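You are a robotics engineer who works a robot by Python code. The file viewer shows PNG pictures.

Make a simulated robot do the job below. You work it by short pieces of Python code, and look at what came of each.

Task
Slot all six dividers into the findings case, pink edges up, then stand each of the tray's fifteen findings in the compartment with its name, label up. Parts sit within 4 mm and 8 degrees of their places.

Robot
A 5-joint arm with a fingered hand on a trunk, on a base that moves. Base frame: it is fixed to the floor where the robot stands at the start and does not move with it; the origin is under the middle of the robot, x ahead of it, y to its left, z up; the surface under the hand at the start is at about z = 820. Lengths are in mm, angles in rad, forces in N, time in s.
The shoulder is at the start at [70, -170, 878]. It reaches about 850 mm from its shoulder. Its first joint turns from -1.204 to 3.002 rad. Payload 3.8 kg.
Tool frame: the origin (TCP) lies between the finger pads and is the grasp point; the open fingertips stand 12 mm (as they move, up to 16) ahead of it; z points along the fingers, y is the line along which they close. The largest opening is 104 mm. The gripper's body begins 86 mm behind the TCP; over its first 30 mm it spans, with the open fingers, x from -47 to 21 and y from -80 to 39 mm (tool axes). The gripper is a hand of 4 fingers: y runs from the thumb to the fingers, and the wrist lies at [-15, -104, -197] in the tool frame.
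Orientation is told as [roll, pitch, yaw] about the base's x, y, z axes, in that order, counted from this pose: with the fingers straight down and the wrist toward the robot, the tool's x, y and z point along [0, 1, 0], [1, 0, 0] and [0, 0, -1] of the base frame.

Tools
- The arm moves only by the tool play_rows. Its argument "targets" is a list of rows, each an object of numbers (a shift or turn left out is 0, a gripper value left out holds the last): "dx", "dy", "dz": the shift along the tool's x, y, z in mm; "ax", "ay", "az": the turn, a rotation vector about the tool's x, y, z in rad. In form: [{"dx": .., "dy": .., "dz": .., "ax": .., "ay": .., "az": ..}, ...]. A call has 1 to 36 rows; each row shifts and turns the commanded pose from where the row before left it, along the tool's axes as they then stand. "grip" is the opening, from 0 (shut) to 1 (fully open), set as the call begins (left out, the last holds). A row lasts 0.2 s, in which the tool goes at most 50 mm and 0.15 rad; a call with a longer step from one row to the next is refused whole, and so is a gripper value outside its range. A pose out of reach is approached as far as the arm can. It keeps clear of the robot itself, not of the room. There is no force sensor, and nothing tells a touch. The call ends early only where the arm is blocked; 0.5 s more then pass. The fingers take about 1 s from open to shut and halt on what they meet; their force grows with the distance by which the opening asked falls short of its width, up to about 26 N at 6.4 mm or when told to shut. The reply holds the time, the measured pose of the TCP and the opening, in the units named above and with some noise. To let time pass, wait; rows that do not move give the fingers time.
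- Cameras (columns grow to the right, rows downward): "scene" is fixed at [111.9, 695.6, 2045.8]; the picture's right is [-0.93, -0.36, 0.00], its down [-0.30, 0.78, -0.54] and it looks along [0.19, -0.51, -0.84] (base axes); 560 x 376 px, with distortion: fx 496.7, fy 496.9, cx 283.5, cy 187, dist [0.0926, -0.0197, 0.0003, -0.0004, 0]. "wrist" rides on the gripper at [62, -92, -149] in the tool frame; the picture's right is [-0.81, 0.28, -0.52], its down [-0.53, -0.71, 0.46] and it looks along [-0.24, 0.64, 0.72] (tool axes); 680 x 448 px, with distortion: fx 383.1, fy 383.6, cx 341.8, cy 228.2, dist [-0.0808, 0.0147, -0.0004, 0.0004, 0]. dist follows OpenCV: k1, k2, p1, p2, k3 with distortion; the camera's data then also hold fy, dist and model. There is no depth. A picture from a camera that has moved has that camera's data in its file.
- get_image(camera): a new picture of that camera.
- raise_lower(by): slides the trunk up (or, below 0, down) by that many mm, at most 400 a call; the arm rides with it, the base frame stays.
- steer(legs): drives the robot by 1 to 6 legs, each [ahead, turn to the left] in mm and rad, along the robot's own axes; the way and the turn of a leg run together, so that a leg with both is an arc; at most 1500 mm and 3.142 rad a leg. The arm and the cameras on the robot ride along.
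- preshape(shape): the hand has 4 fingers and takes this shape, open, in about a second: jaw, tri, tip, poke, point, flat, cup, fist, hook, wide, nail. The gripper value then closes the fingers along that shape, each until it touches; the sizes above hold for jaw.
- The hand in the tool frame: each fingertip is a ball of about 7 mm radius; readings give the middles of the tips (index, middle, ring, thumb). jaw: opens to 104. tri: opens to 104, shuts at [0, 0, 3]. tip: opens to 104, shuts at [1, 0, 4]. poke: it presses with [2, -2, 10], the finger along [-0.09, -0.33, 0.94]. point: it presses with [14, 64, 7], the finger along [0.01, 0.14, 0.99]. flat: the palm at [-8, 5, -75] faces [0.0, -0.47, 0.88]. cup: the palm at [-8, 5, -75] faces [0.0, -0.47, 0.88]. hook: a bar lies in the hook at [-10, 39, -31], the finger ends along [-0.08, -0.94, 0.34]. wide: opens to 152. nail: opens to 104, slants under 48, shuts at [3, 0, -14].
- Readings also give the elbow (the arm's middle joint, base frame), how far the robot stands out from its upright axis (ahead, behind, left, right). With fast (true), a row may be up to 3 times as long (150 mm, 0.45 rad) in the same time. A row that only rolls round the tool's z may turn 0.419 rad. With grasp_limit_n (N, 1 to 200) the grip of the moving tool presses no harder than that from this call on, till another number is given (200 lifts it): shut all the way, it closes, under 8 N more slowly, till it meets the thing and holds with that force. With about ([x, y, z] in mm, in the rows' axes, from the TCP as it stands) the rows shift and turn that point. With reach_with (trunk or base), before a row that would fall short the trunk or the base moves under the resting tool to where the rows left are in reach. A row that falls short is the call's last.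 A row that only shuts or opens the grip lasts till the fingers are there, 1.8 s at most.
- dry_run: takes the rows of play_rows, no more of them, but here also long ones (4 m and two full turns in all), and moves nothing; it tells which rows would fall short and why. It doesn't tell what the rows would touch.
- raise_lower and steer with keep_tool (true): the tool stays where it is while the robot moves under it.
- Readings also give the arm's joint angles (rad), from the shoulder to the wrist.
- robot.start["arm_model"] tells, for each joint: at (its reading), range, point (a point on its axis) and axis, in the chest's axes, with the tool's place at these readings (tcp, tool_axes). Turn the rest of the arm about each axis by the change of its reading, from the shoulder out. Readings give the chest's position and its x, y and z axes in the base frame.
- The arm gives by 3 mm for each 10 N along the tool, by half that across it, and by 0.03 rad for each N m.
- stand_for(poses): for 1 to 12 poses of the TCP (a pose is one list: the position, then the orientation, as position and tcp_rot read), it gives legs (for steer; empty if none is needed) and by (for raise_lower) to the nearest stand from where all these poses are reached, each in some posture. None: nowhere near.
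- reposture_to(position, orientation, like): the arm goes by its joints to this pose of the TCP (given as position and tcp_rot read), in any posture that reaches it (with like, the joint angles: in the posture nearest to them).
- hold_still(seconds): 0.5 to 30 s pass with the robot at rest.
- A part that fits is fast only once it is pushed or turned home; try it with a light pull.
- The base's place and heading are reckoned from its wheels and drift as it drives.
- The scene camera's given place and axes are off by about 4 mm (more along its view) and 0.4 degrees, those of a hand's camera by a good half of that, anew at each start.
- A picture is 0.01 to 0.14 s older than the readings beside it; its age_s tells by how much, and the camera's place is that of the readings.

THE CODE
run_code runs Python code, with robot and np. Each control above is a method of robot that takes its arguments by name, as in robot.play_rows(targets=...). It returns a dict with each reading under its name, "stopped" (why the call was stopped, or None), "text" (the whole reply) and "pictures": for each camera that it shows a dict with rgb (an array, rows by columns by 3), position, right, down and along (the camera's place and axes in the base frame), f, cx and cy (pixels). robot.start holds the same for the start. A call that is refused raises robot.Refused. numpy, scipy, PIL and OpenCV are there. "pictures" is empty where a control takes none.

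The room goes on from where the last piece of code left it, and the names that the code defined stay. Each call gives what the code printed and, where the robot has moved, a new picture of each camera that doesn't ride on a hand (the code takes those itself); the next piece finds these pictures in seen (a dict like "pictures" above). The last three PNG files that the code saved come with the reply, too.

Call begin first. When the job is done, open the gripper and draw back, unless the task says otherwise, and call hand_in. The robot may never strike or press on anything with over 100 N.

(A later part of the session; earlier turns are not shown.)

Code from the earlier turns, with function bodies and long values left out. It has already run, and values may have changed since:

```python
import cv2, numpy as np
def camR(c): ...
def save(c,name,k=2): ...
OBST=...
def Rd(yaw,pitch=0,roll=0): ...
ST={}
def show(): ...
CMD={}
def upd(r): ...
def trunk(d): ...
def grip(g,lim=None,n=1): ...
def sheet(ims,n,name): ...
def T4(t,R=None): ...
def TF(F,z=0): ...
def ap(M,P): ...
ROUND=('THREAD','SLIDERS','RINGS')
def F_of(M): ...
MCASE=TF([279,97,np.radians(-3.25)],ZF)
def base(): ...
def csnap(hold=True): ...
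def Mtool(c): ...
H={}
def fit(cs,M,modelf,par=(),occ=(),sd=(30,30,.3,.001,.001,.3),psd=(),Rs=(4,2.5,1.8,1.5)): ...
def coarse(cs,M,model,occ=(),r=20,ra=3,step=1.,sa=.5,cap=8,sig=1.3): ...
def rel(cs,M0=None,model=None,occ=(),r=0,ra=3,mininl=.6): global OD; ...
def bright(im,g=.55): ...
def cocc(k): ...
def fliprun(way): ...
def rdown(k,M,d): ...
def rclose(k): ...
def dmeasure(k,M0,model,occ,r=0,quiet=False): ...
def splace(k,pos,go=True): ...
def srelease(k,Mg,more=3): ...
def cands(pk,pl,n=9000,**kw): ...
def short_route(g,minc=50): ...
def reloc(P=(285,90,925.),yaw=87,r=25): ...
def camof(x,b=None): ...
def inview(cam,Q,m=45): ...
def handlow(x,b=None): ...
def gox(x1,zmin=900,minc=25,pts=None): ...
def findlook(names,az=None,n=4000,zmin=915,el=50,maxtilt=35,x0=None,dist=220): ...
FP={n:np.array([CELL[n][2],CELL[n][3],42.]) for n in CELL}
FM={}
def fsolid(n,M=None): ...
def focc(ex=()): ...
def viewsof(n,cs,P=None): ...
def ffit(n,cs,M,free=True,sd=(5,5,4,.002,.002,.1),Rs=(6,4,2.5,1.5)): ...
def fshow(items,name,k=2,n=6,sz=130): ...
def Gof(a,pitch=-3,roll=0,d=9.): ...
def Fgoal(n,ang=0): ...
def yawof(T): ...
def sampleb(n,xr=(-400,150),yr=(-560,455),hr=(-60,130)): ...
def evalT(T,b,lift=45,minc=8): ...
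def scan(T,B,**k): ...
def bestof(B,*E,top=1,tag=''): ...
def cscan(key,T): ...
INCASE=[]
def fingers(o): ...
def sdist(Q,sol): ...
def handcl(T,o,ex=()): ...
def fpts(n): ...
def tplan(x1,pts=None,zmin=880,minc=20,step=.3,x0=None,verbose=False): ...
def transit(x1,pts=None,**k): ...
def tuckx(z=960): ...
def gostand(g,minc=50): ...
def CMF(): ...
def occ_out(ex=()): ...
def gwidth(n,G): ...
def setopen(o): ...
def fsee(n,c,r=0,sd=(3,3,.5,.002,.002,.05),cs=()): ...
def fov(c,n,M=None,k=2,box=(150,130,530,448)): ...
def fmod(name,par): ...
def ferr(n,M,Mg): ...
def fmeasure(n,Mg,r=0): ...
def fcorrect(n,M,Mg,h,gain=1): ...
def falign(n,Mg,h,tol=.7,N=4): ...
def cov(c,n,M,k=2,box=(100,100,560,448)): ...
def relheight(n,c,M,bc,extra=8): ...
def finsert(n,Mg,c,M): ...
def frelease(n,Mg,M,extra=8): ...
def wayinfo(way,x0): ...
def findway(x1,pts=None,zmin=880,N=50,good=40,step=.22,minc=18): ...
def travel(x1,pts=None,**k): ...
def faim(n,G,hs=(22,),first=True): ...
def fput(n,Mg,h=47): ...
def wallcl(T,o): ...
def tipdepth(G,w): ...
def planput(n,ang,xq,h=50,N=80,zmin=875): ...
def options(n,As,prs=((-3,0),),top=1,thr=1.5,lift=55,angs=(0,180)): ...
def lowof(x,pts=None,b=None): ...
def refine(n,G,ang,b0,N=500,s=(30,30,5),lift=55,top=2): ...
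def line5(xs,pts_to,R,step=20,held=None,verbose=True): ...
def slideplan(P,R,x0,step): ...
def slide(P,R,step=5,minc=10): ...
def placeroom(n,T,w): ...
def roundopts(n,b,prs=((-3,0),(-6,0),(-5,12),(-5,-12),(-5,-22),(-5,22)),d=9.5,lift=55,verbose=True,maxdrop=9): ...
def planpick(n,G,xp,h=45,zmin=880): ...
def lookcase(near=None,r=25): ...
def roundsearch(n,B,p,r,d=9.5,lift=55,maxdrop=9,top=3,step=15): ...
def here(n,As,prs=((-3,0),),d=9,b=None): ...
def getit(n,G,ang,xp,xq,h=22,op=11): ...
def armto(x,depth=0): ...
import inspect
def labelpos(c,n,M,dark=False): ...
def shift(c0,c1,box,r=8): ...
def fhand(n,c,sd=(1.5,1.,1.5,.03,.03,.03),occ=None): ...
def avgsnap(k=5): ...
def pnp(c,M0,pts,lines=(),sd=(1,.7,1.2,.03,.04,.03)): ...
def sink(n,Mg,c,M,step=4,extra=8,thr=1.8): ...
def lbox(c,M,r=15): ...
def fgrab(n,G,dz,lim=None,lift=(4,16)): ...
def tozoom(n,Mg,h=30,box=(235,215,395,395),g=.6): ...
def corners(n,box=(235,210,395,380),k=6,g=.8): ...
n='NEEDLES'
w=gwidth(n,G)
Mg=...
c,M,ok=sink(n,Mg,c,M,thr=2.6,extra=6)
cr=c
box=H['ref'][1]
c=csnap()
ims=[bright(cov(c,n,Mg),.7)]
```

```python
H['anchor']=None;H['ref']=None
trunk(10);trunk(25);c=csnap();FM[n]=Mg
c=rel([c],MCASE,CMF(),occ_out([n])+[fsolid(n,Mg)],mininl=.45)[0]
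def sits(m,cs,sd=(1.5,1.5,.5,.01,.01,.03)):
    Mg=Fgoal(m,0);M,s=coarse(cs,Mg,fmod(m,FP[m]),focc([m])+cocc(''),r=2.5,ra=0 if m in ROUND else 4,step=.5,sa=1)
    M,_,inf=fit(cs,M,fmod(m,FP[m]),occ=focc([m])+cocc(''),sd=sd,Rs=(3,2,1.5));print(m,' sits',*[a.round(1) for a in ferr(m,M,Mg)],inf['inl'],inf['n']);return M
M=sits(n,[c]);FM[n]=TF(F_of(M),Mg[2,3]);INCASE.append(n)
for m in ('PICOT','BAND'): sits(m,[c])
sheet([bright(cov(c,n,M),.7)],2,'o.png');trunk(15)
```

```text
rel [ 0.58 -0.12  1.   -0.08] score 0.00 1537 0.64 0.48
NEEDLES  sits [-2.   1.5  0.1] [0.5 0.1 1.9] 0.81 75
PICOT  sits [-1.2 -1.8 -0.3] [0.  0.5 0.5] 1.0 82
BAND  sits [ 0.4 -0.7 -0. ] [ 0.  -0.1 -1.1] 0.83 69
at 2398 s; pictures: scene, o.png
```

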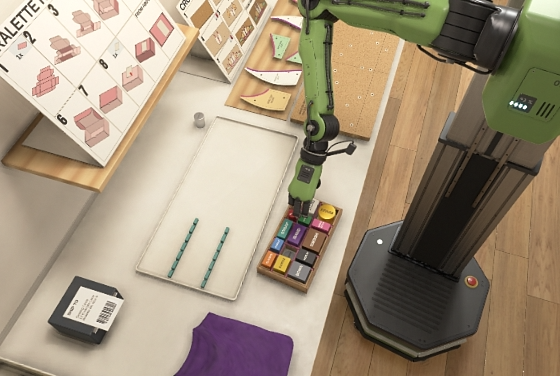

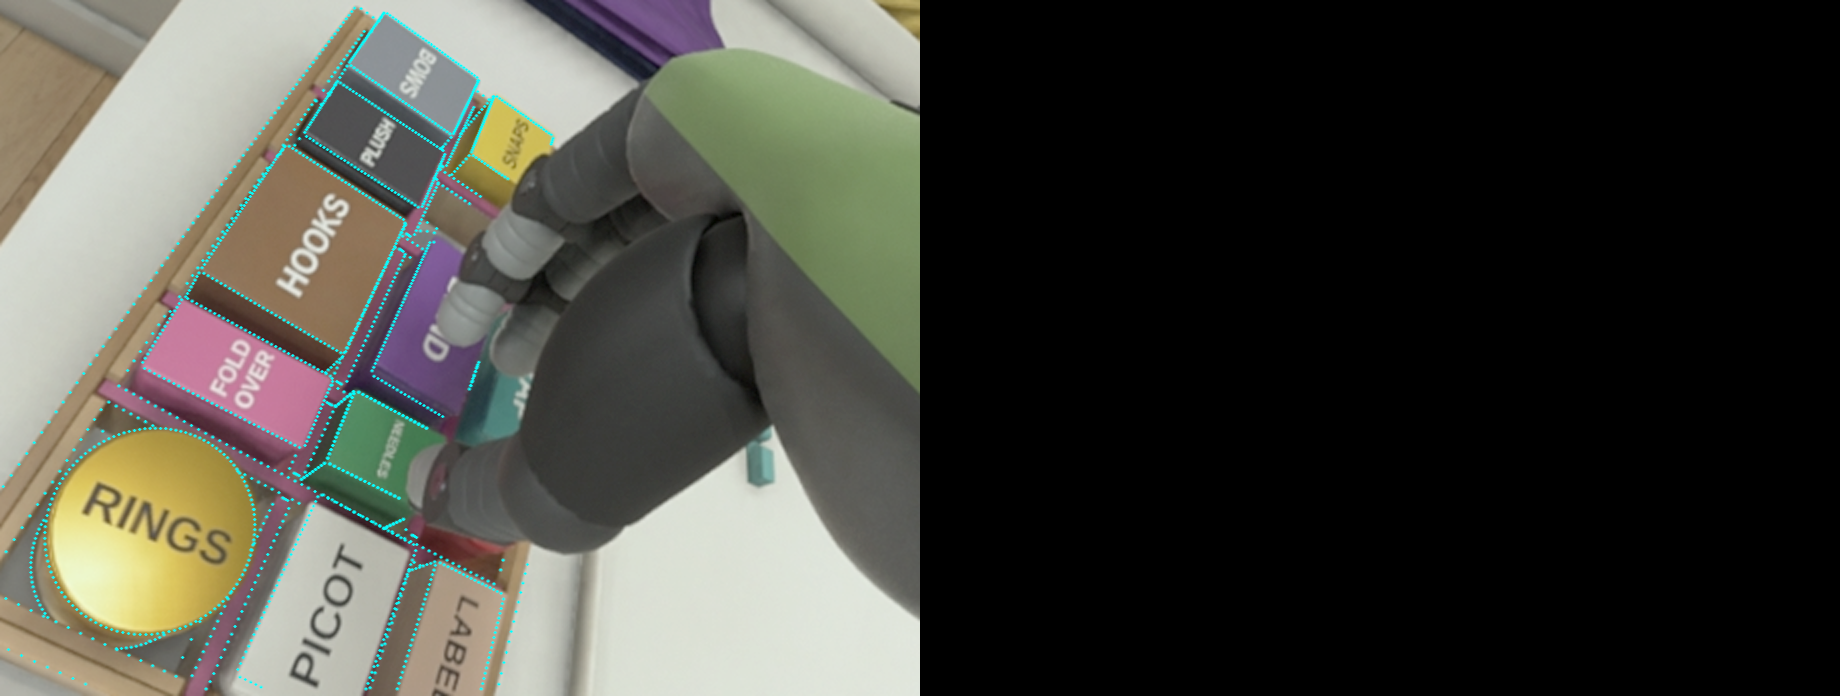

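```python
FM['PICOT']=TF(F_of(sits('PICOT',[c])),Fgoal('PICOT')[2,3])
n='SLIDERS';ro=roundopts(n,base(),((-3,-12),(-6,0),(-5,-12),(-5,-6),(-4,-8)),d=9,lift=38,maxdrop=20)
for p,r in ((-3,-12),(-6,0),(-5,-12),(-5,-6),(-4,-8)): print(p,r,tipdepth(Gof(0,p,r,9),28))
print([ (o[0],) if len(o)<3 else o[1:] for o in OBST] if isinstance(OBST,list) else OBST)
```

```text
PICOT  sits [-1.2 -1.8 -0.3] [0.  0.5 0.5] 1.0 82
SLIDERS -3 -12 pick a40 2.76 [  -0.9    1.3    0.7    0.3    1.8 1296. ] m0.23 c36 | place a140 2.64 drop 18 [  -0.9    1.7    1.9    0.1    0.9 1260.5] m0.27
SLIDERS -6 0 pick a20 2.90 [  -0.9    1.3    0.7    0.2    2.2 1300.7] m0.23 c45 | place a130 2.62 drop 18 [  -0.9    1.8    1.8    0.2    1.2 1252.4] m0.28
SLIDERS -5 -12 pick a40 2.87 [  -0.8    1.2    0.6    0.3    1.7 1306.4] m0.31 c43 | place a130 2.66 drop 17 [  -0.8    1.6    2.    -0.1    1.  1263.5] m0.30
SLIDERS -5 -6 pick a30 2.90 [  -0.9    1.3    0.7    0.2    2.  1298.5] m0.23 c40 | place a130 2.67 drop 17 [  -0.9    1.7    1.9    0.1    1.1 1259.9] m0.28
SLIDERS -4 -8 pick a30 2.72 [  -1.     1.3    0.7    0.2    2.  1295.1] m0.17 c39 | place a130 2.67 drop 17 [  -0.9    1.7    1.9    0.     1.1 1261.4] m0.28
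-3 -12 [10.1  6.5  9.2]
-6 0 [ 7.2  7.2 10.2]
-5 -12 [9.4 5.8 9.9]
-5 -6 [8.5 6.7 9.9]
-4 -8 [9.2 6.7 9.5]
{'shelf': ((654, 130, 1154), (900, 308, 1186)), 'poster': ((675, -200, 1186), (900, 290, 1700)), 'wall2': ((-2000, 835, 0), (1000, 1000, 3000)), 'printer': ((630, 400, 800), (790, 550, 930)), 'basket': ((130, 590, 800), (900, 850, 930)), 'poster2': ((660, -800, 800), (900, -340, 1160)), 'table': ((140, -1200, 780), (900, 850, 870)), 'shelf2': ((662, -50, 1154), (900, 130, 1186)), 'shelf3': ((672, -225, 1154), (900, -50, 1186)), 'wall_0': ((907.25, -2000, 0), (1100, -250, 3000)), 'wall_1': ((899.84, -250, 0), (1100, -120, 3000)), 'wall_2': ((895.28, -120, 0), (1100, -40, 3000)), 'wall_3': ((890.72, -40, 0), (1100, 40, 3000)), 'wall_4': ((884.45, 40, 0), (1100, 150, 3000)), 'wall_5': ((870.2, 150, 0), (1100, 400, 3000)), 'wall_6': ((847.4, 400, 0), (1100, 2000, 3000)), 'br1': ((890, -160, 1045), (950, -120, 1160)), 'br2': ((868, 190, 1045), (950, 260, 1160)), 'br1h': ((700, -160, 1148), (950, -120, 1160)), 'br2h': ((680, 190, 1148), (950, 260, 1160))}
at 2398 s; pictures: none, as the robot has not moved
```

```python
ro=roundopts(n,base(),((-5,0),),d=9.7,lift=38,maxdrop=20);s,p,r,k1,k2=ro[0]
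FM[n]=T4(FM[n][:3,3]);G=Gof(k1[1],p,r,9.7);ang=k2[1]-k1[1];xp,xq=k1[2][1],k2[2][1];w=gwidth(n,G);print(tipdepth(G,28),ang,wallcl(FM[n]@G,w+12))
x1,way=planpick(n,G,xp,h=36,zmin=876)
```

```text
SLIDERS -5 0 pick a20 2.85 [  -1.     1.3    0.7    0.2    2.2 1294.6] m0.19 c42 | place a130 2.62 drop 18 [  -0.9    1.8    1.8    0.2    1.2 1252.2] m0.27
[ 8.3  8.3 10.5] 110 (np.float64(128.0), np.float64(126.0))
[  -0.97    1.27    0.7     0.19    2.19 1330.63] 43
 way: clear 45 tilt 8 len 1.4 n=7
[([351, 84, 943], 210), ([414, 127, 975], 178), ([469, 175, 1030], 122), ([553, 119, 913], 82), ([625, 38, 893], 59), ([682, -63, 888], 50), ([719, -182, 888], 46)]
at 2398 s; pictures: none, as the robot has not moved
```

```python
setopen(w+14);fliprun(way);trunk(x1[5]-CMD['zc']);c,dz,ims=faim(n,G,hs=(23,));print(dz,handcl(FM[n]@G,w+13,[n]),FM[n][2,3]);sheet(ims,2,'w.png')
```

```text
open 41.8 gap 45.0 [[9.4, 28.8, 3.7], [-8.1, 29.7, 4.0], [0.2, -30.4, 2.9]]
 see SLIDERS [1.1 1.6 0.  0. ] 0.9 90 [0.258 0.096 0.001]
 see SLIDERS [-0.2 -1.  -0.2  0. ] 0.95 79 [0.27  0.093 0.001]
 aim [ -0.5  -0.7 -22.7] [[24.3, 19.4, 15.3], [31.2, 3.2, 15.0], [-28.0, -9.5, 11.0]]
22.717002708204177 (15.9, 'table') 861.3287613753951
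at 2415 s; pictures: scene, w.png
```

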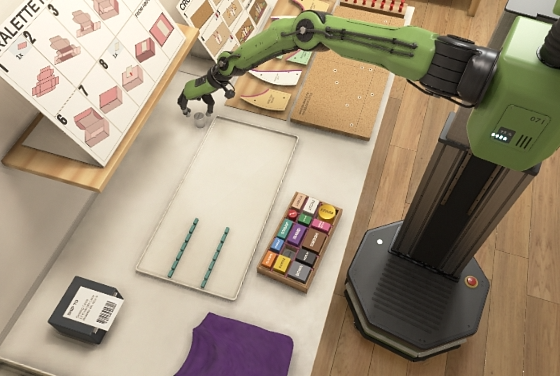

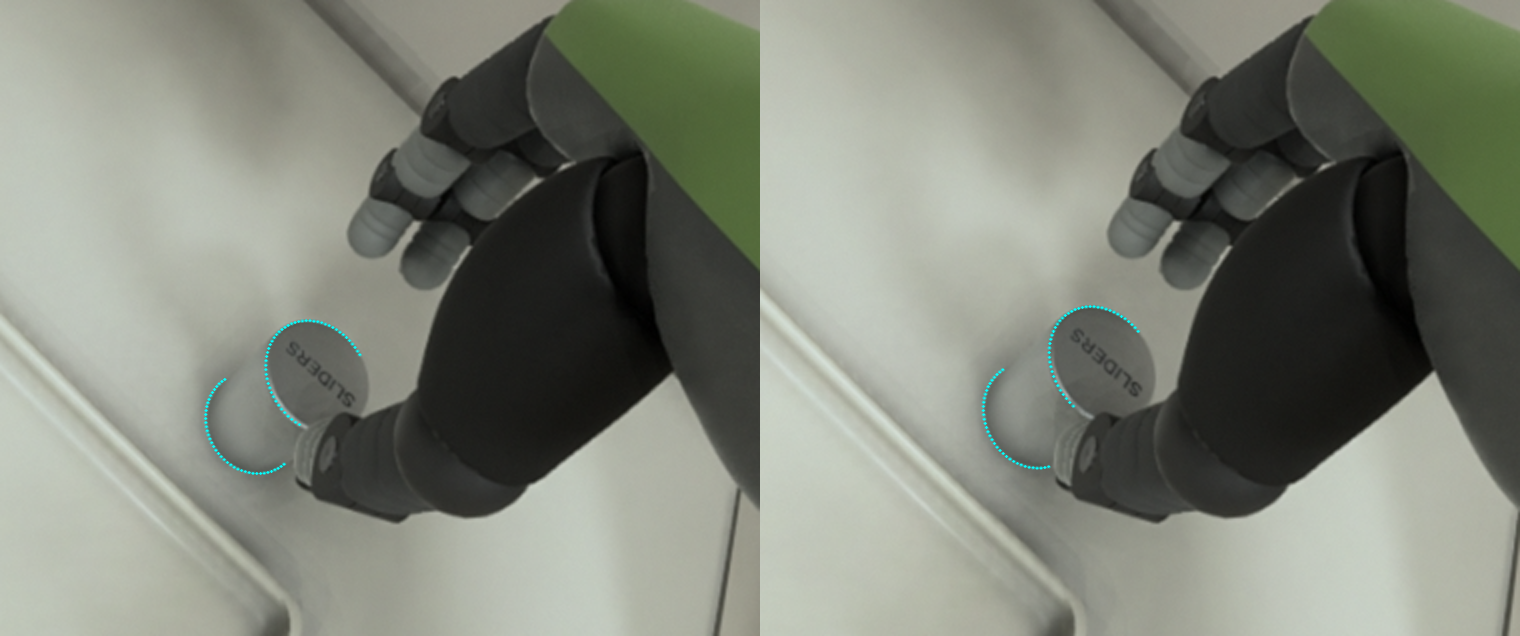

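```python
ok,ims=fgrab(n,G,dz+.3,lim=11,lift=(4,12));print(ok);sheet(ims,2,'w.png')
if ok: Mg,x1,way=planput(n,ang,xq,h=52,zmin=872,N=150)
```

```text
in hand [-0.4 -0.3 -0.8] [-0.  -0.2 -0.1] 54 0.93 open 41.9 tips [[24.1, 19.0, -6.7], [31.0, 2.9, -6.9], [-28.2, -9.9, -10.9]] 
  in hand [-0.5 -1.1 -0.6] [-0.2  1.3 -0.1] 44 0.98 open 22.3 tips [[13.7, 15.2, -7.4], [20.2, -1.4, -7.5], [-20.2, -6.8, -11.2]] 
  in hand [-0.3 -0.7 -0.6] [-0.3  0.8 -0.1] 42 0.81 open 22.5 tips [[12.6, 15.6, -8.4], [19.9, -1.8, -7.7], [-20.6, -7.1, -11.0]] (array([-0.5 ,  0.25]), 0.974)
  in hand [-0.4 -0.8 -0.6] [-0.6  1.  -0.1] 43 0.84 open 23.0 tips [[13.4, 14.8, -7.8], [20.1, -1.7, -7.6], [-20.4, -7.0, -11.1]] (array([-0.5 ,  0.25]), 0.967)
True
[  -0.87    1.75    1.82    0.24    1.19 1303.56]
 way: clear 30 tilt 7 len 1.3 n=6
[([692, -54, 917], 35), ([641, 57, 926], 50), ([558, 105, 920], 88), ([471, 137, 921], 131), ([381, 152, 931], 178), ([293, 149, 947], 207)]
at 2426 s; pictures: scene, w.png
```

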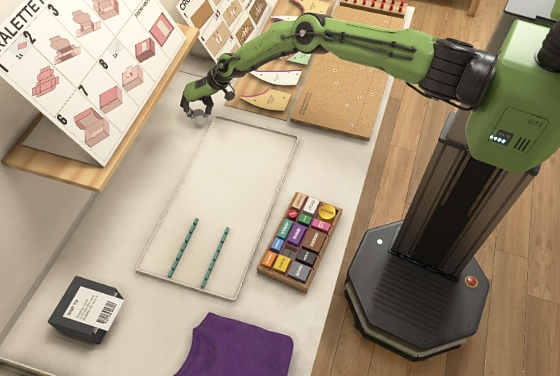

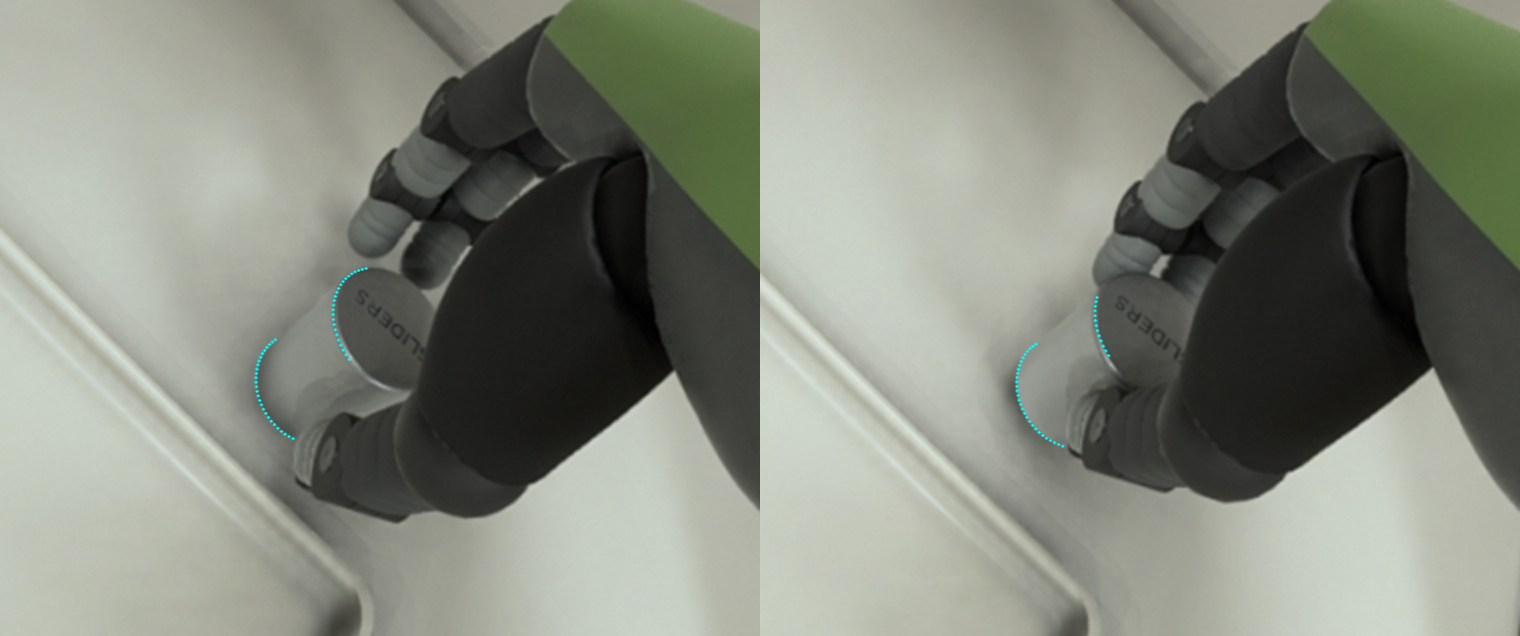

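```python
fliprun(way[:3]);c=csnap();M=fhand(n,c,occ=focc([n]));show();sheet([fov(c,n,M)],2,'w.png')
```

```text
in hand [-0.4 -1.  -0.5] [-0.2  0.9 -0.1] 43 0.81 open 22.9 tips [[13.4, 15.1, -7.3], [20.0, -1.5, -7.6], [-20.5, -6.9, -11.1]] (array([ 0.  , -0.25]), 0.811)
tcp [557.989 105.422 920.1  ] rpy [-0.1 -3.4 71.8] open 22.9 base [-109.7 -205.9   84.3] q [  -0.892    1.585    1.299    0.079    1.817 1335.8  ] t 2431.3
at 2431 s; pictures: scene, w.png
```

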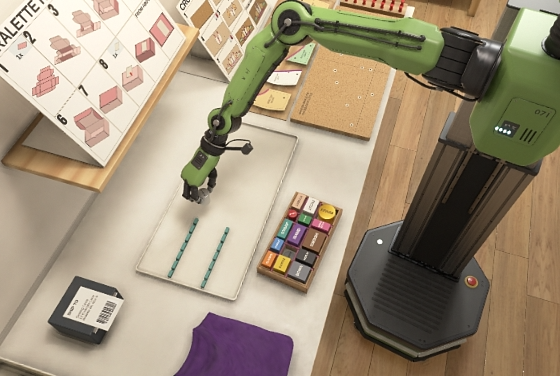

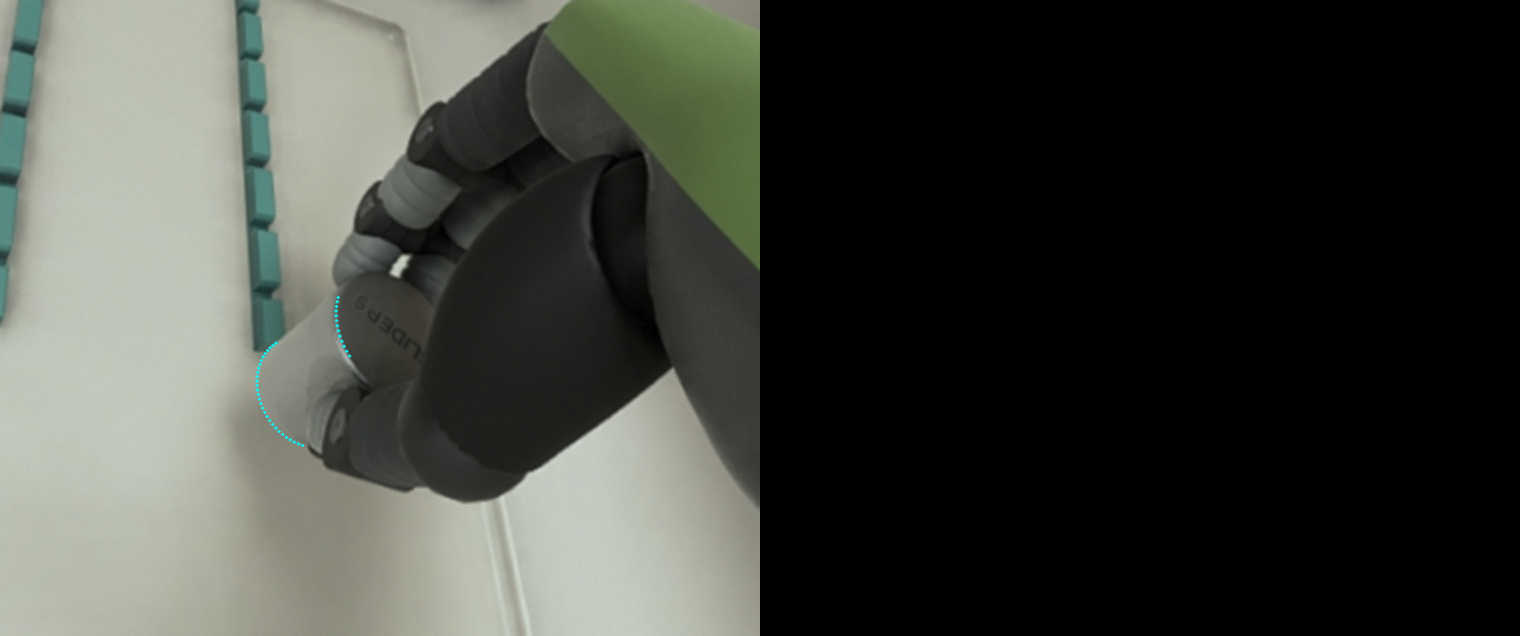

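```python
fliprun(way[3:]);trunk(x1[5]-CMD['zc']);c,M,ok=tozoom(n,Mg,h=31,box=(235,225,395,385),g=.6)
```

```text
in hand [-0.1 -0.3 -0.5] [-2.6  1.  -0.1] 41 0.85 open 21.9 tips [[12.9, 15.6, -7.3], [20.3, -1.3, -8.0], [-20.4, -6.3, -12.1]] (array([ 0.25, -0.5 ]), 0.642)
rel [0.66 0.21 0.33 0.11] score 0.74 1481 0.56 0.53
  => bottom [ 0.4 -0.3 51.8] rot [-2.   0.2  0. ] hand [ 0.12 -0.16 -0.01]
  in hand [-0.1  0.1 -0.7] [-2.6  0.8 -0.1] 42 0.83 open 23.2 tips [[11.9, 14.4, -7.2], [18.8, -1.8, -7.5], [-21.1, -7.9, -10.9]] (array([0.25, 0.  ]), 0.655)
rel [-0.05  0.15  0.48 -0.15] score 0.00 1429 0.55 0.53
  => bottom [-0.8 -0.2 46.7] rot [ 0.1  0.1 -0. ] hand [-0.18 -0.14 -0.06]
  in hand [-0.1  0.1 -0.6] [-1.6  0.6 -0.1] 43 0.74 open 22.8 tips [[12.5, 13.4, -8.5], [19.4, -1.8, -7.7], [-21.1, -8.1, -10.7]] (array([0.75, 0.5 ]), 0.705)
rel [-0.4  -0.32  0.29  0.09] score 0.00 1417 0.53 0.55
  => bottom [ 0.3  1.5 47.4] rot [ 1.1 -0.1  0. ] hand [-0.12 -0.03 -0.06]
  in hand [-0.1  0.  -0.7] [-1.6  0.6 -0.1] 43 0.88 open 22.8 tips [[12.5, 13.5, -8.4], [19.3, -1.7, -7.6], [-21.1, -8.1, -10.6]] (array([0.75, 0.5 ]), 0.7)
rel [ 0.32  0.89  0.38 -0.1 ] score 0.00 1441 0.53 0.5
  => bottom [-0.  -0.2 47.4] rot [ 1.1 -0.1  0. ] hand [-0.18 -0.14 -0.06]
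True
  in hand [-0.1  0.  -0.7] [-1.4  0.6 -0.1] 43 0.88 open 22.8 tips [[12.5, 13.5, -8.4], [19.4, -1.7, -7.6], [-21.1, -8.1, -10.6]] (array([0.75, 0.5 ]), 0.706)
rel [-0.75 -0.75  0.47  0.02] score 0.00 1406 0.56 0.47
  => bottom [-0. -0. 31.] rot [ 1.2 -0.   0. ] hand [-0.18 -0.14 -0.18]
at 2443 s; pictures: scene, o.png
```

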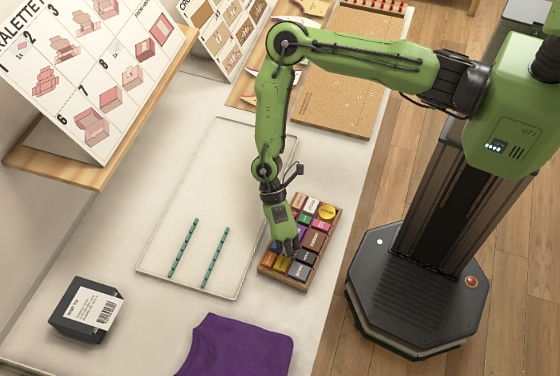

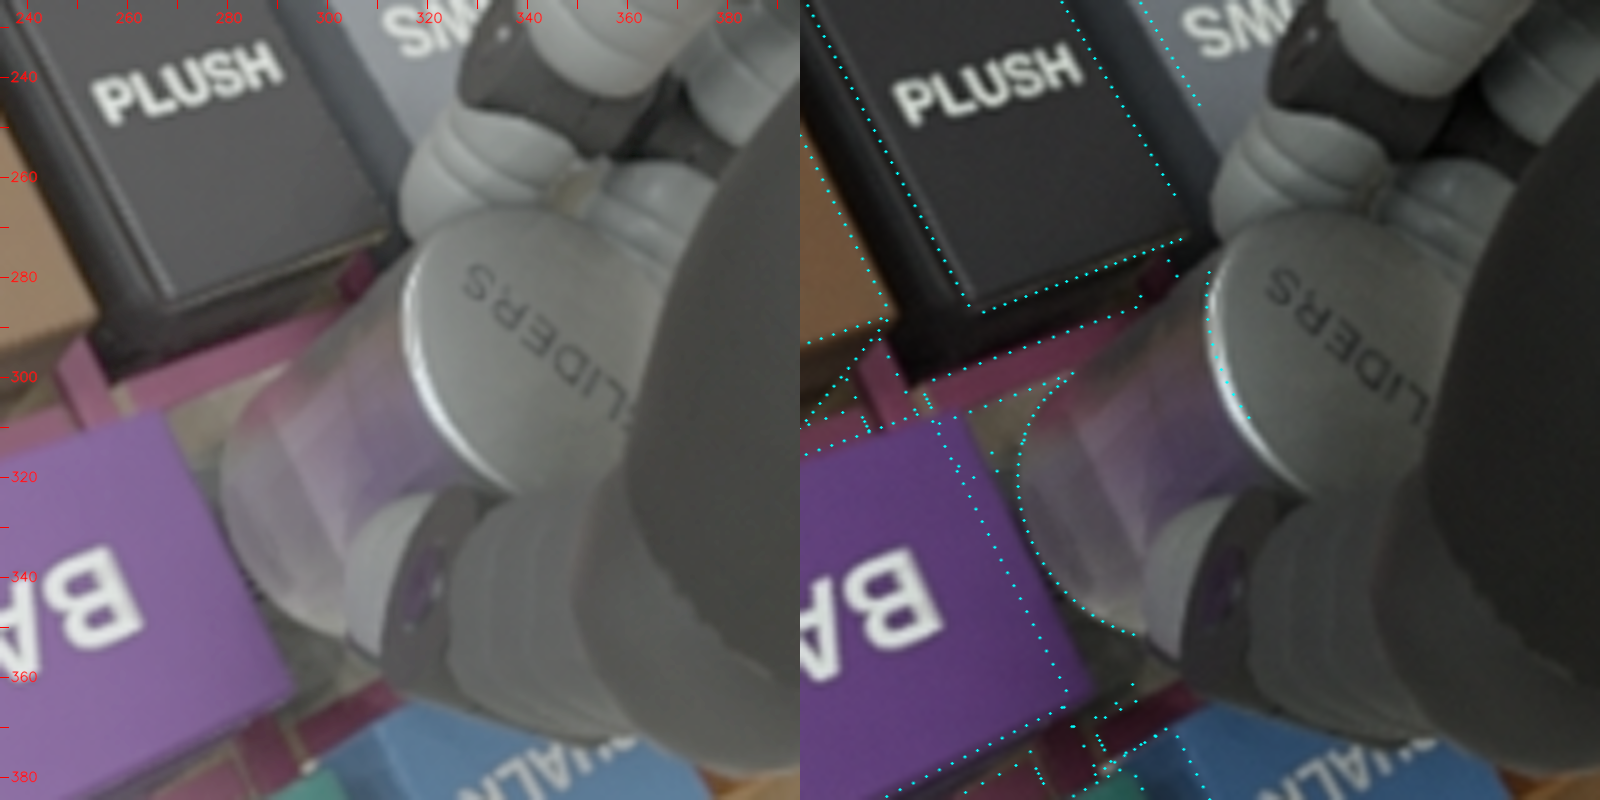

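```python
FM[n]=M;Mb=sits('BAND',[c]);FM.pop(n);FM['BAND']=TF(F_of(Mb),Fgoal('BAND')[2,3])
H['anchor']=H['Mt'].copy();H['ref']=(c,(324,275,356,308))
def sink(n,Mg,c,M,step=4,extra=8,thr=1.8,add=0):
    bc,rv=ferr(n,M,Mg);room=relheight(n,c,M,bc,extra);hrel=bc[2]-room+add;print(' release height %.1f'%hrel);h=bc[2];cr=c;box=H['ref'][1]
    while h>hrel+.3:
        s=min(step if h>21 else 2*step,h-hrel);trunk(-s);h-=s;c,M,bc,rv=fmeasure(n,Mg);sh,q=shift(cr,c,box)
        if np.abs(sh).max()>thr or bc[2]-h>2: print('blocked?',sh,bc[2],h);return c,M,False
    return c,M,True
c,M,ok=sink(n,Mg,c,M,thr=2.6,extra=6,add=.8);print(ok);ims=[bright(cov(c,n,M),.7)];sheet(ims,2,'o.png')
```

```text
BAND  sits [ 0.9  2.2 -0.6] [-0.7 -0.7 -1. ] 0.96 157
 release height 20.8
  in hand [-0.1 -0.  -0.7] [-1.5  0.6 -0.1] 30 0.4 open 21.9 tips [[13.2, 14.4, -7.5], [19.3, -2.9, -8.4], [-20.6, -7.9, -11.2]] (array([-0.5 , -0.75]), 0.98)
rel [ 0.28 -0.03  0.22  0.1 ] score 0.00 1388 0.62 0.46
  => bottom [-0.1 -0.4 26.1] rot [ 1.2 -0.1  0. ] hand [-0.16  0.02 -0.05]
  in hand [-0.1 -0.  -0.7] [-1.5  0.6 -0.1] 24 0.58 open 22.5 tips [[13.9, 14.1, -8.5], [20.3, -2.5, -7.7], [-20.4, -7.6, -10.2]] (array([ 0. , -1.5]), 0.966)
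rel [ 0.63  0.5   0.08 -0.03] score 0.00 1373 0.62 0.46
  => bottom [-0.2  0.3 23. ] rot [ 1.2 -0.2  0. ] hand [-0.16  0.02 -0.05]
  in hand [-0.1 -0.  -0.7] [-1.5  0.6 -0.1] 16 0.44 open 23.9 tips [[10.4, 15.0, -8.4], [19.0, -2.2, -7.6], [-20.9, -7.2, -11.6]] (array([-0.5 , -0.75]), 0.979)
rel [-0.88  0.02  0.51  0.08] score 0.00 1351 0.61 0.49
  => bottom [-0.4  0.2 21.1] rot [ 1.  -0.1  0. ] hand [-0.34 -0.12 -0.05]
True
at 2447 s; pictures: scene, o.png
```

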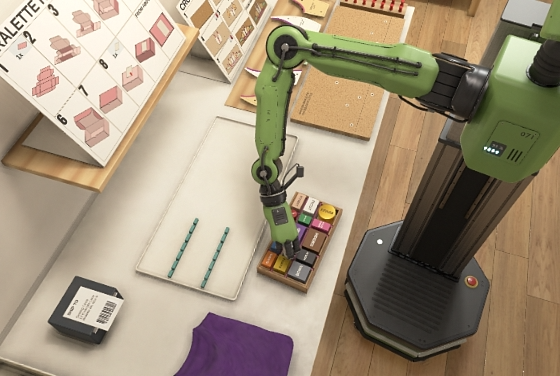

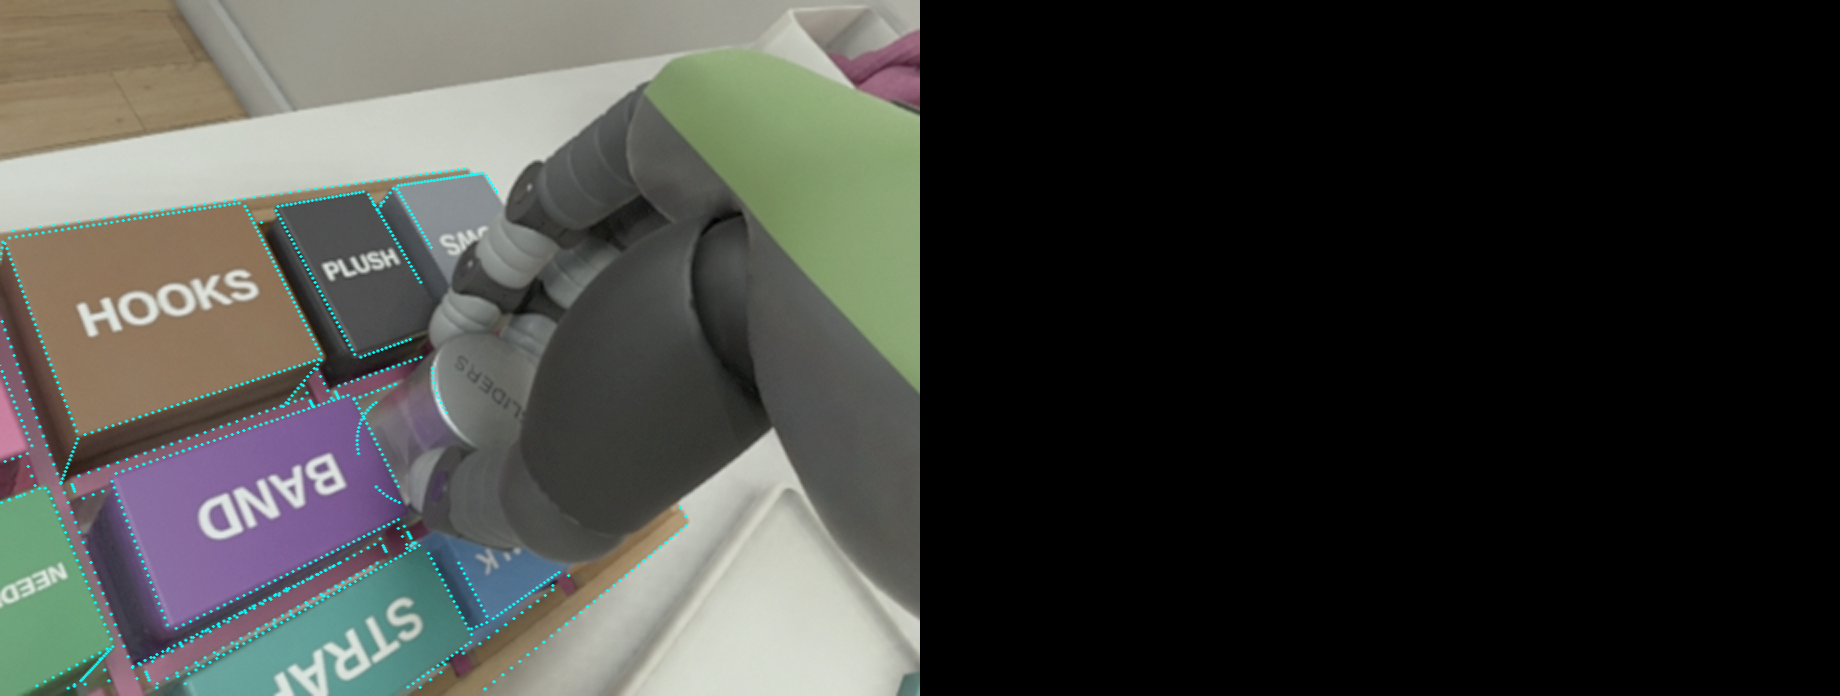

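```python
trunk(-.8);grip(33/104,lim=8,n=5);c=csnap();print(ST['opening'],np.array(ST['fingertips'])[[0,1,3]].tolist());ims=[bright(cov(c,n,Mg),.7)];sheet(ims,2,'o.png')
```

```text
31.9 [[8.8, 21.9, 5.0], [-8.8, 21.4, 3.6], [0.1, -26.6, 2.8]]
at 2450 s; pictures: scene, o.png
```

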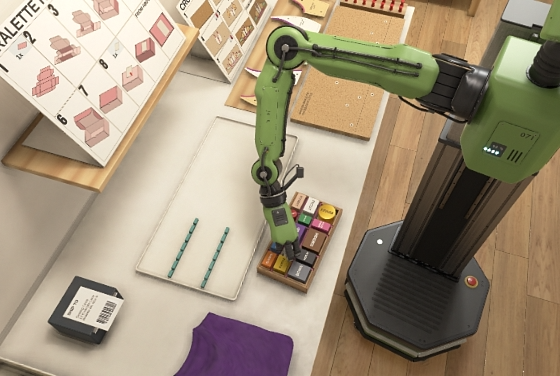

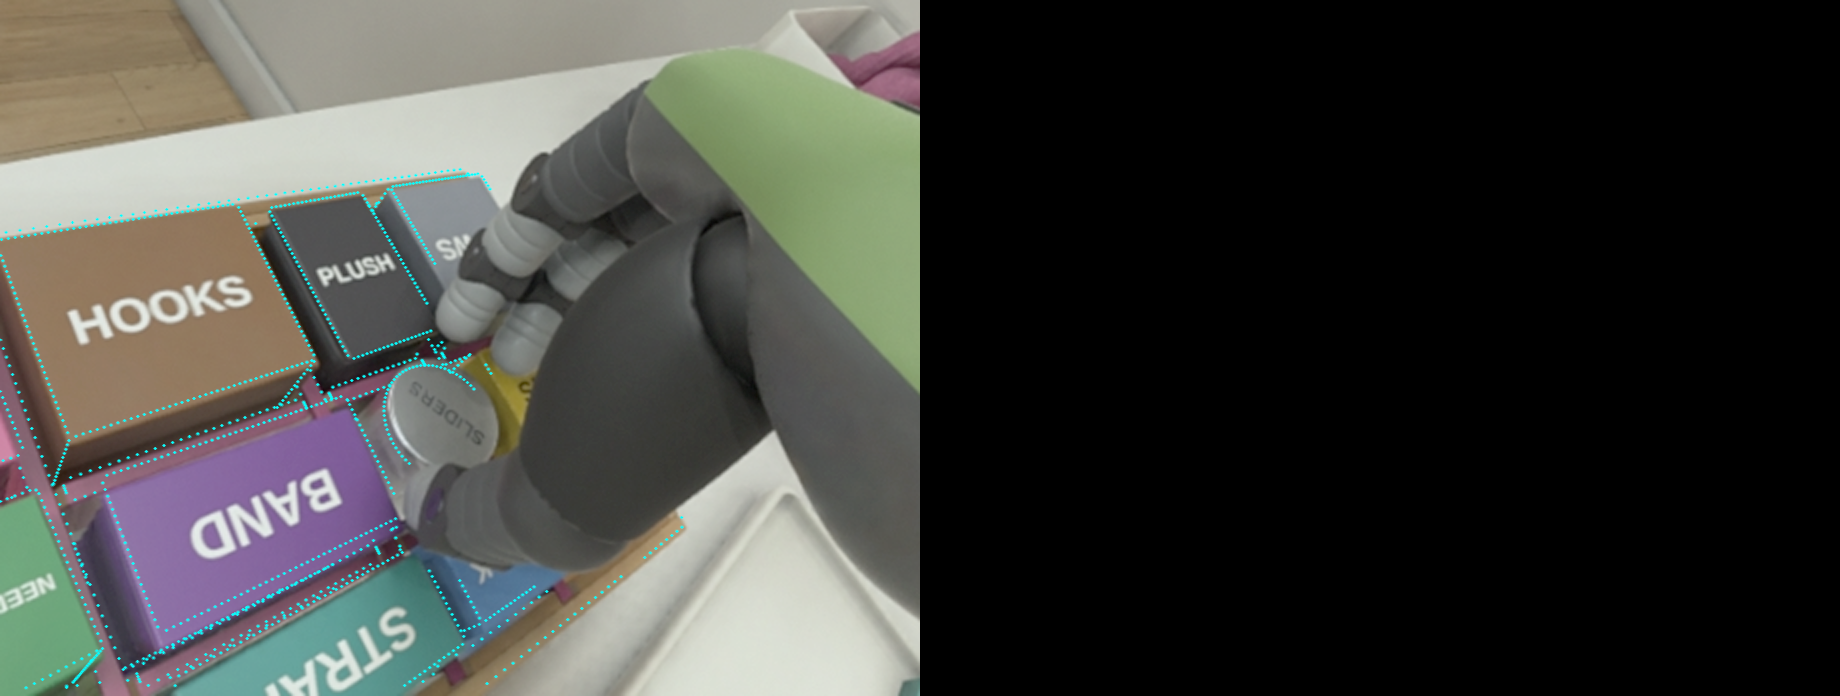

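```python
H['anchor']=None;H['ref']=None
trunk(10);trunk(35);FM[n]=Fgoal(n,0);INCASE.append(n);trunk(40)
c1=avgsnap(3);c1=rel([c1],MCASE,CMF(),occ_out(),r=4,ra=1,mininl=.4)[0];save(c1,'a.png');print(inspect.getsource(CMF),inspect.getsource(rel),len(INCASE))
```

```text
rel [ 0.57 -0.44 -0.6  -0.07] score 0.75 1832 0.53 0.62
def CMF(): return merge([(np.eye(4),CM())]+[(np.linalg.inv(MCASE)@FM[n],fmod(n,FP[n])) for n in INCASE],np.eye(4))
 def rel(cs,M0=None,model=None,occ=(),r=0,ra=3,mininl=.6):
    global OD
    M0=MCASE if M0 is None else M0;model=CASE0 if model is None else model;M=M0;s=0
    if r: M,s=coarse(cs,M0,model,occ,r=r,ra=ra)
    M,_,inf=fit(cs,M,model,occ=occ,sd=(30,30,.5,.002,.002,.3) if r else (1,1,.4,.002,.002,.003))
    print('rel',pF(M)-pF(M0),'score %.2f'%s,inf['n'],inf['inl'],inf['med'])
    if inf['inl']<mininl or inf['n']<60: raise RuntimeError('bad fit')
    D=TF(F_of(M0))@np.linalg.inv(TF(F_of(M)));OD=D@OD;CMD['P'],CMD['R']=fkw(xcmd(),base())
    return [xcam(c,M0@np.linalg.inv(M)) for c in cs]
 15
at 2454 s; pictures: scene, a.png
```

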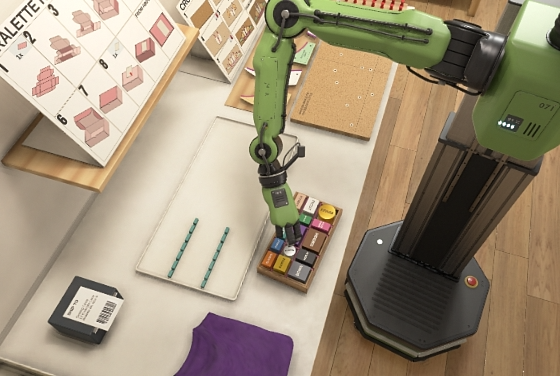

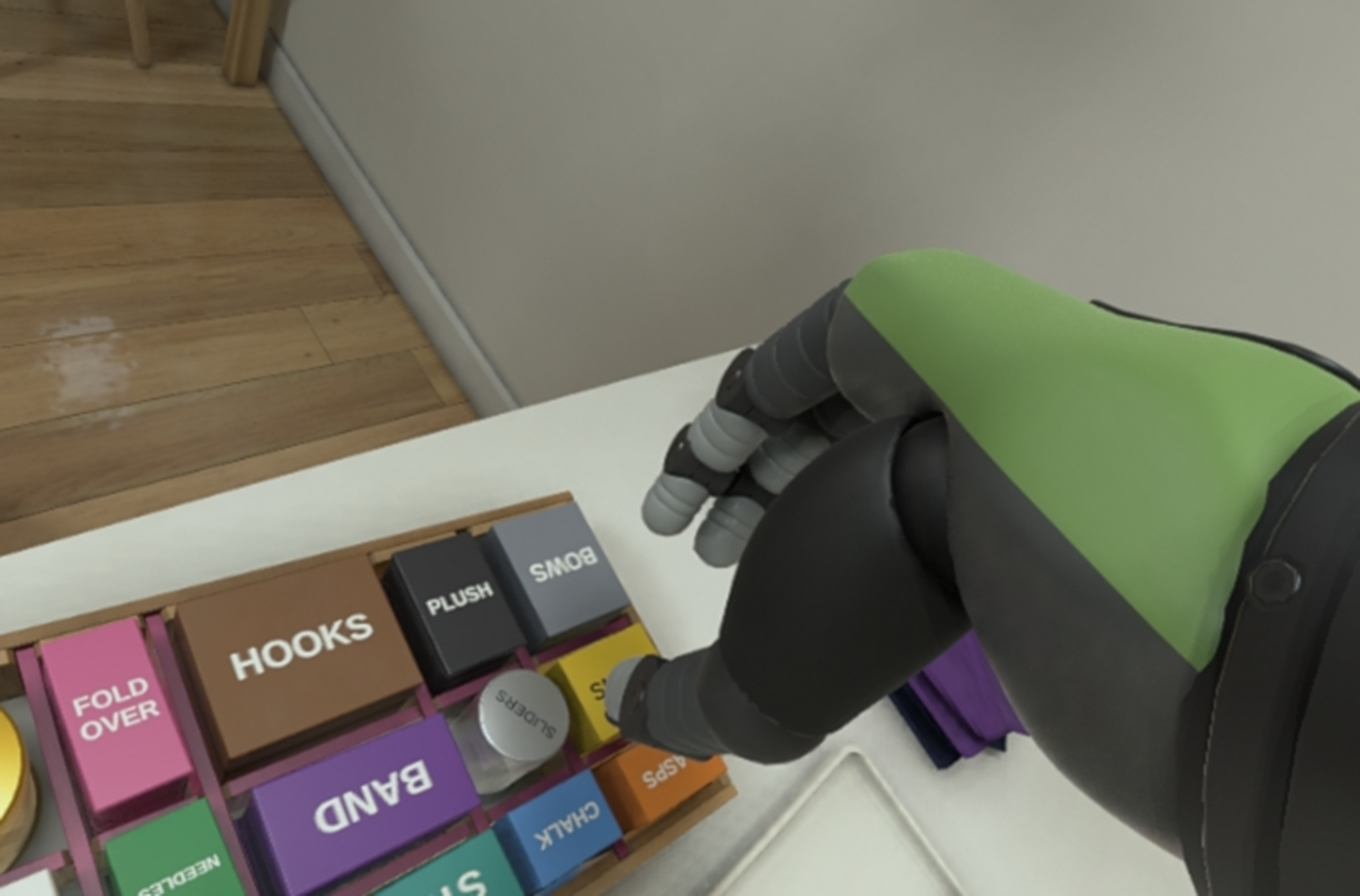

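```python
c_=csnap(hold=False);Tcam=np.linalg.inv(Mtool(c_));Rc=Tcam[:3,:3]@camR(c_).T;pc=ap(Tcam,c_['position'])[0]
corn=ap(MCASE,[[x,y,z] for x in (-70,70) for y in (-127,127) for z in (0,41)]);ctr=ap(MCASE,[0,0,35])[0];cands=[]
for yaw in range(30,200,10):
  for p in (-25,-12,0,12,25):
    for r in (-25,-12,0,12,25):
      R=Rd(yaw,p,r)
      for (u,v) in ((175,225),(190,170)):
        for D in (300,340):
            ray=np.array([(u-341.8)/383,(v-228)/383,1]);ray/=np.linalg.norm(ray);dirw=R@Rc@ray;P=ctr-dirw*D-R@pc
            if P[2]<915: continue
            q=(corn-(P+R@pc))@(R@Rc);uv=q[:,:2]/q[:,2:]*383*(1-.08*((q[:,:2]/q[:,2:])**2).sum(1,keepdims=True))+[341.8,228]
            if uv[:,0].min()<8 or uv[:,1].min()<8 or uv[:,1].max()>440: continue
            if any(a>295 and b_>200 or a>380 for a,b_ in uv): continue
            e=evalT(T4(P,R),base(),lift=5,minc=50)
            if e is not None and e[2]>.15: cands.append((yaw,p,r,D,dirw,e[1],e[0],P))
print(len(cands))
import itertools
dirs=np.array([c_[4] for c_ in cands]);i0=np.argmin(dirs[:,2]);print(cands[i0][:5])
sel=[i0]
for k in range(2):
    sc_=np.min([np.linalg.norm(dirs-dirs[j],axis=1) for j in sel],0)*(dirs[:,2]<-.72);sel.append(int(np.argmax(sc_)))
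for j in sel: print(cands[j][:4],cands[j][4].round(2),cands[j][5].round(2),cands[j][7].round())
```

```text
5
(50, 12, -25, 300, array([ 0.408,  0.054, -0.911]))
(50, 12, -25, 300) [ 0.41  0.05 -0.91] [  -0.29    0.61    2.21   -1.8     0.63 1443.91] [ 292.   58. 1011.]
(70, 0, 25, 340) [-0.26  0.61 -0.75] [  -0.91    1.12    1.37    0.4     1.58 1479.1 ] [394. -21. 955.]
(60, 0, 25, 300) [-0.15  0.65 -0.75] [  -0.85    0.97    1.46    0.18    1.57 1478.07] [366. -13. 926.]
at 2454 s; pictures: none, as the robot has not moved
```

```python
def viewc(y0,y1,Ds=(230,270),yaws=range(30,200,10)):
    corn=ap(MCASE,[[x,y,z] for x in (-68,68) for y in (y0,y1) for z in (27,41)]);ctr=ap(MCASE,[0,(y0+y1)/2,35])[0];out=[]
    for yaw in yaws:
      for p in (-12,0,12,22):
        for r in (-25,-12,0,12,25):
          R=Rd(yaw,p,r)
          for (u,v) in ((165,255),(180,200)):
            for D in Ds:
                ray=np.array([(u-341.8)/383,(v-228)/383,1]);ray/=np.linalg.norm(ray);dirw=R@Rc@ray;P=ctr-dirw*D-R@pc
                if P[2]<912 or dirw[2]>-.75: continue
                q=(corn-(P+R@pc))@(R@Rc);uv=q[:,:2]/q[:,2:]*383*(1-.08*((q[:,:2]/q[:,2:])**2).sum(1,keepdims=True))+[341.8,228]
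                if uv[:,0].min()<5 or uv[:,1].min()<5 or uv[:,1].max()>443: continue
                if any(a>295 and b_>200 or a>380 for a,b_ in uv): continue
                e=evalT(T4(P,R),base(),lift=5,minc=50)
                if e is not None and e[2]>.12: out.append((yaw,p,r,D,dirw,e[1],e[0],P))
    return out
VA=viewc(-122,10,(260,290));VB=viewc(-10,122,(260,290))
for Vv in (VA,VB):
    print(len(Vv))
    for v_ in Vv[::max(1,len(Vv)//12)]: print(v_[:4],v_[4].round(2),v_[5].round(2),v_[7].round())
```

```text
85
(30, 12, -25, 260) [ 0.36 -0.15 -0.92] [  -0.36    0.61    2.11   -1.83    0.96 1448.94] [302.  12. 977.]
(50, 12, -25, 290) [ 0.39 -0.02 -0.92] [  -0.44    0.66    2.19   -1.66    0.73 1466.28] [ 298.   23. 1004.]
(70, 0, 25, 290) [-0.28  0.55 -0.78] [  -0.92    1.09    1.39    0.38    1.55 1460.33] [383. -29. 930.]
(110, -12, 0, 290) [-0.28  0.54 -0.79] [  -0.9     1.2     1.49    0.44    0.87 1469.61] [373.  21. 968.]
(120, 0, -12, 290) [-0.22  0.49 -0.84] [  -0.98    1.33    1.69    0.11    0.7  1477.37] [371.  26. 975.]
(130, -12, -12, 290) [-0.3   0.53 -0.79] [  -0.93    1.27    1.56    0.47    0.57 1469.13] [356.  37. 982.]
(130, 0, -12, 290) [-0.3   0.45 -0.84] [  -1.01    1.45    1.66    0.24    0.68 1459.12] [373.  43. 975.]
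(140, -12, 0, 260) [-0.51  0.33 -0.79] [  -0.96    1.62    1.49    0.75    0.87 1356.95] [355.  83. 944.]
(140, 0, -12, 260) [-0.37  0.39 -0.84] [  -1.01    1.59    1.67    0.32    0.67 1409.8 ] [360.  71. 950.]
(150, -12, -12, 260) [-0.47  0.4  -0.79] [  -0.96    1.55    1.57    0.66    0.57 1389.96] [339.  77. 959.]
(150, 0, -25, 290) [-0.21  0.48 -0.85] [  -1.      1.38    1.81    0.19    0.22 1478.89] [ 315.   52. 1001.]
(150, 12, -25, 260) [-0.18  0.39 -0.9 ] [  -1.03    1.61    1.95   -0.11    0.35 1430.47] [323.  78. 972.]
(170, -12, 0, 290) [-0.61  0.03 -0.79] [  -1.      1.96    1.38    1.15    0.73 1305.59] [341. 116. 968.]
218
(30, 0, 0, 290) [ 0.33  0.28 -0.9 ] [  -0.53    0.76    2.2    -1.42    1.43 1435.15] [300.  65. 976.]
(50, 22, -25, 260) [ 0.29 -0.14 -0.95] [   0.1     0.46    1.6    -1.64    0.35 1477.07] [329. 149. 973.]
(60, 12, 25, 290) [-0.21  0.56 -0.8 ] [  -1.01    1.44    1.65    0.05    2.09 1400.73] [368.  46. 919.]
(80, 0, 12, 290) [-0.19  0.46 -0.87] [  -0.91    1.52    1.68    0.01    1.71 1403.93] [382. 106. 956.]
(110, 0, 0, 290) [-0.22  0.37 -0.9 ] [  -0.92    1.78    1.67    0.17    1.42 1378.99] [372. 155. 976.]
(130, -12, 12, 290) [-0.58  0.29 -0.76] [  -0.72    1.88    1.25    1.07    1.45 1199.34] [394. 185. 948.]
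(130, 12, 12, 290) [-0.35  0.01 -0.94] [  -1.      2.24    1.29    0.84    1.66 1264.25] [369. 215. 960.]
(140, 12, -25, 260) [ 0.02  0.39 -0.92] [  -0.92    2.05    2.03   -0.26    0.94 1348.21] [301. 187. 977.]
(150, 0, -25, 290) [-0.34  0.48 -0.81] [  -0.86    1.7     1.71    0.29    0.56 1384.45] [359. 164. 989.]
(150, 12, 0, 260) [-0.24  0.05 -0.97] [  -0.98    2.32    1.52    0.6     1.29 1278.66] [321. 225. 950.]
(160, 0, 0, 290) [-0.42  0.07 -0.9 ] [  -0.83    2.21    1.38    1.      1.13 1226.37] [338. 223. 976.]
(170, 0, -25, 290) [-0.36  0.38 -0.85] [  -0.87    1.86    1.71    0.5     0.44 1366.29] [ 315.  176. 1001.]
(190, 0, -12, 290) [-0.54 -0.04 -0.84] [  -0.78    2.3     1.3     1.26    0.67 1168.84] [329. 238. 975.]
at 2454 s; pictures: none, as the robot has not moved
```

```python
def pick(Vv,key): return [v for v in Vv if v[:4]==key][0][5]
views=[pick(VB,(150,0,-25,290)),pick(VA,(150,12,-25,260)),pick(VA,(120,0,-12,290)),cands[sel[1]][5],pick(VB,(80,0,12,290)),pick(VB,(110,0,0,290))]
FIN=[]
for x in views:
    travel(x,zmin=895);ca=avgsnap(3)
    try: ca=rel([ca],MCASE,CMF(),occ_out(),r=4,ra=1,mininl=.4)[0]
    except Exception as e: print(e)
    FIN.append(ca)
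sheet([c_['rgb'][:,:420] for c_ in FIN],3,'a.png');save(FIN[3],'o.png')
```

```text
way: clear 202 tilt 25 len 0.6 n=3
rel [-0.18  0.24  0.2  -0.01] score 0.82 1832 0.6 0.5
 way: clear 203 tilt 28 len 0.4 n=2
rel [ 0.45  0.21  0.08 -0.01] score 0.78 2412 0.65 0.48
 way: clear 198 tilt 20 len 0.4 n=2
rel [-0.59 -0.22  0.69  0.09] score 0.79 2574 0.68 0.4
 way: clear 169 tilt 25 len 0.8 n=4
rel [ 0.03 -0.56 -0.4  -0.08] score 0.81 2414 0.7 0.41
 way: clear 163 tilt 19 len 0.4 n=2
rel [0.37 0.66 0.01 0.02] score 0.79 2217 0.59 0.54
 way: clear 184 tilt 6 len 0.3 n=2
rel [-0.53 -0.84  0.34  0.11] score 0.77 2204 0.55 0.54
at 2478 s; pictures: scene, a.png, o.png
```

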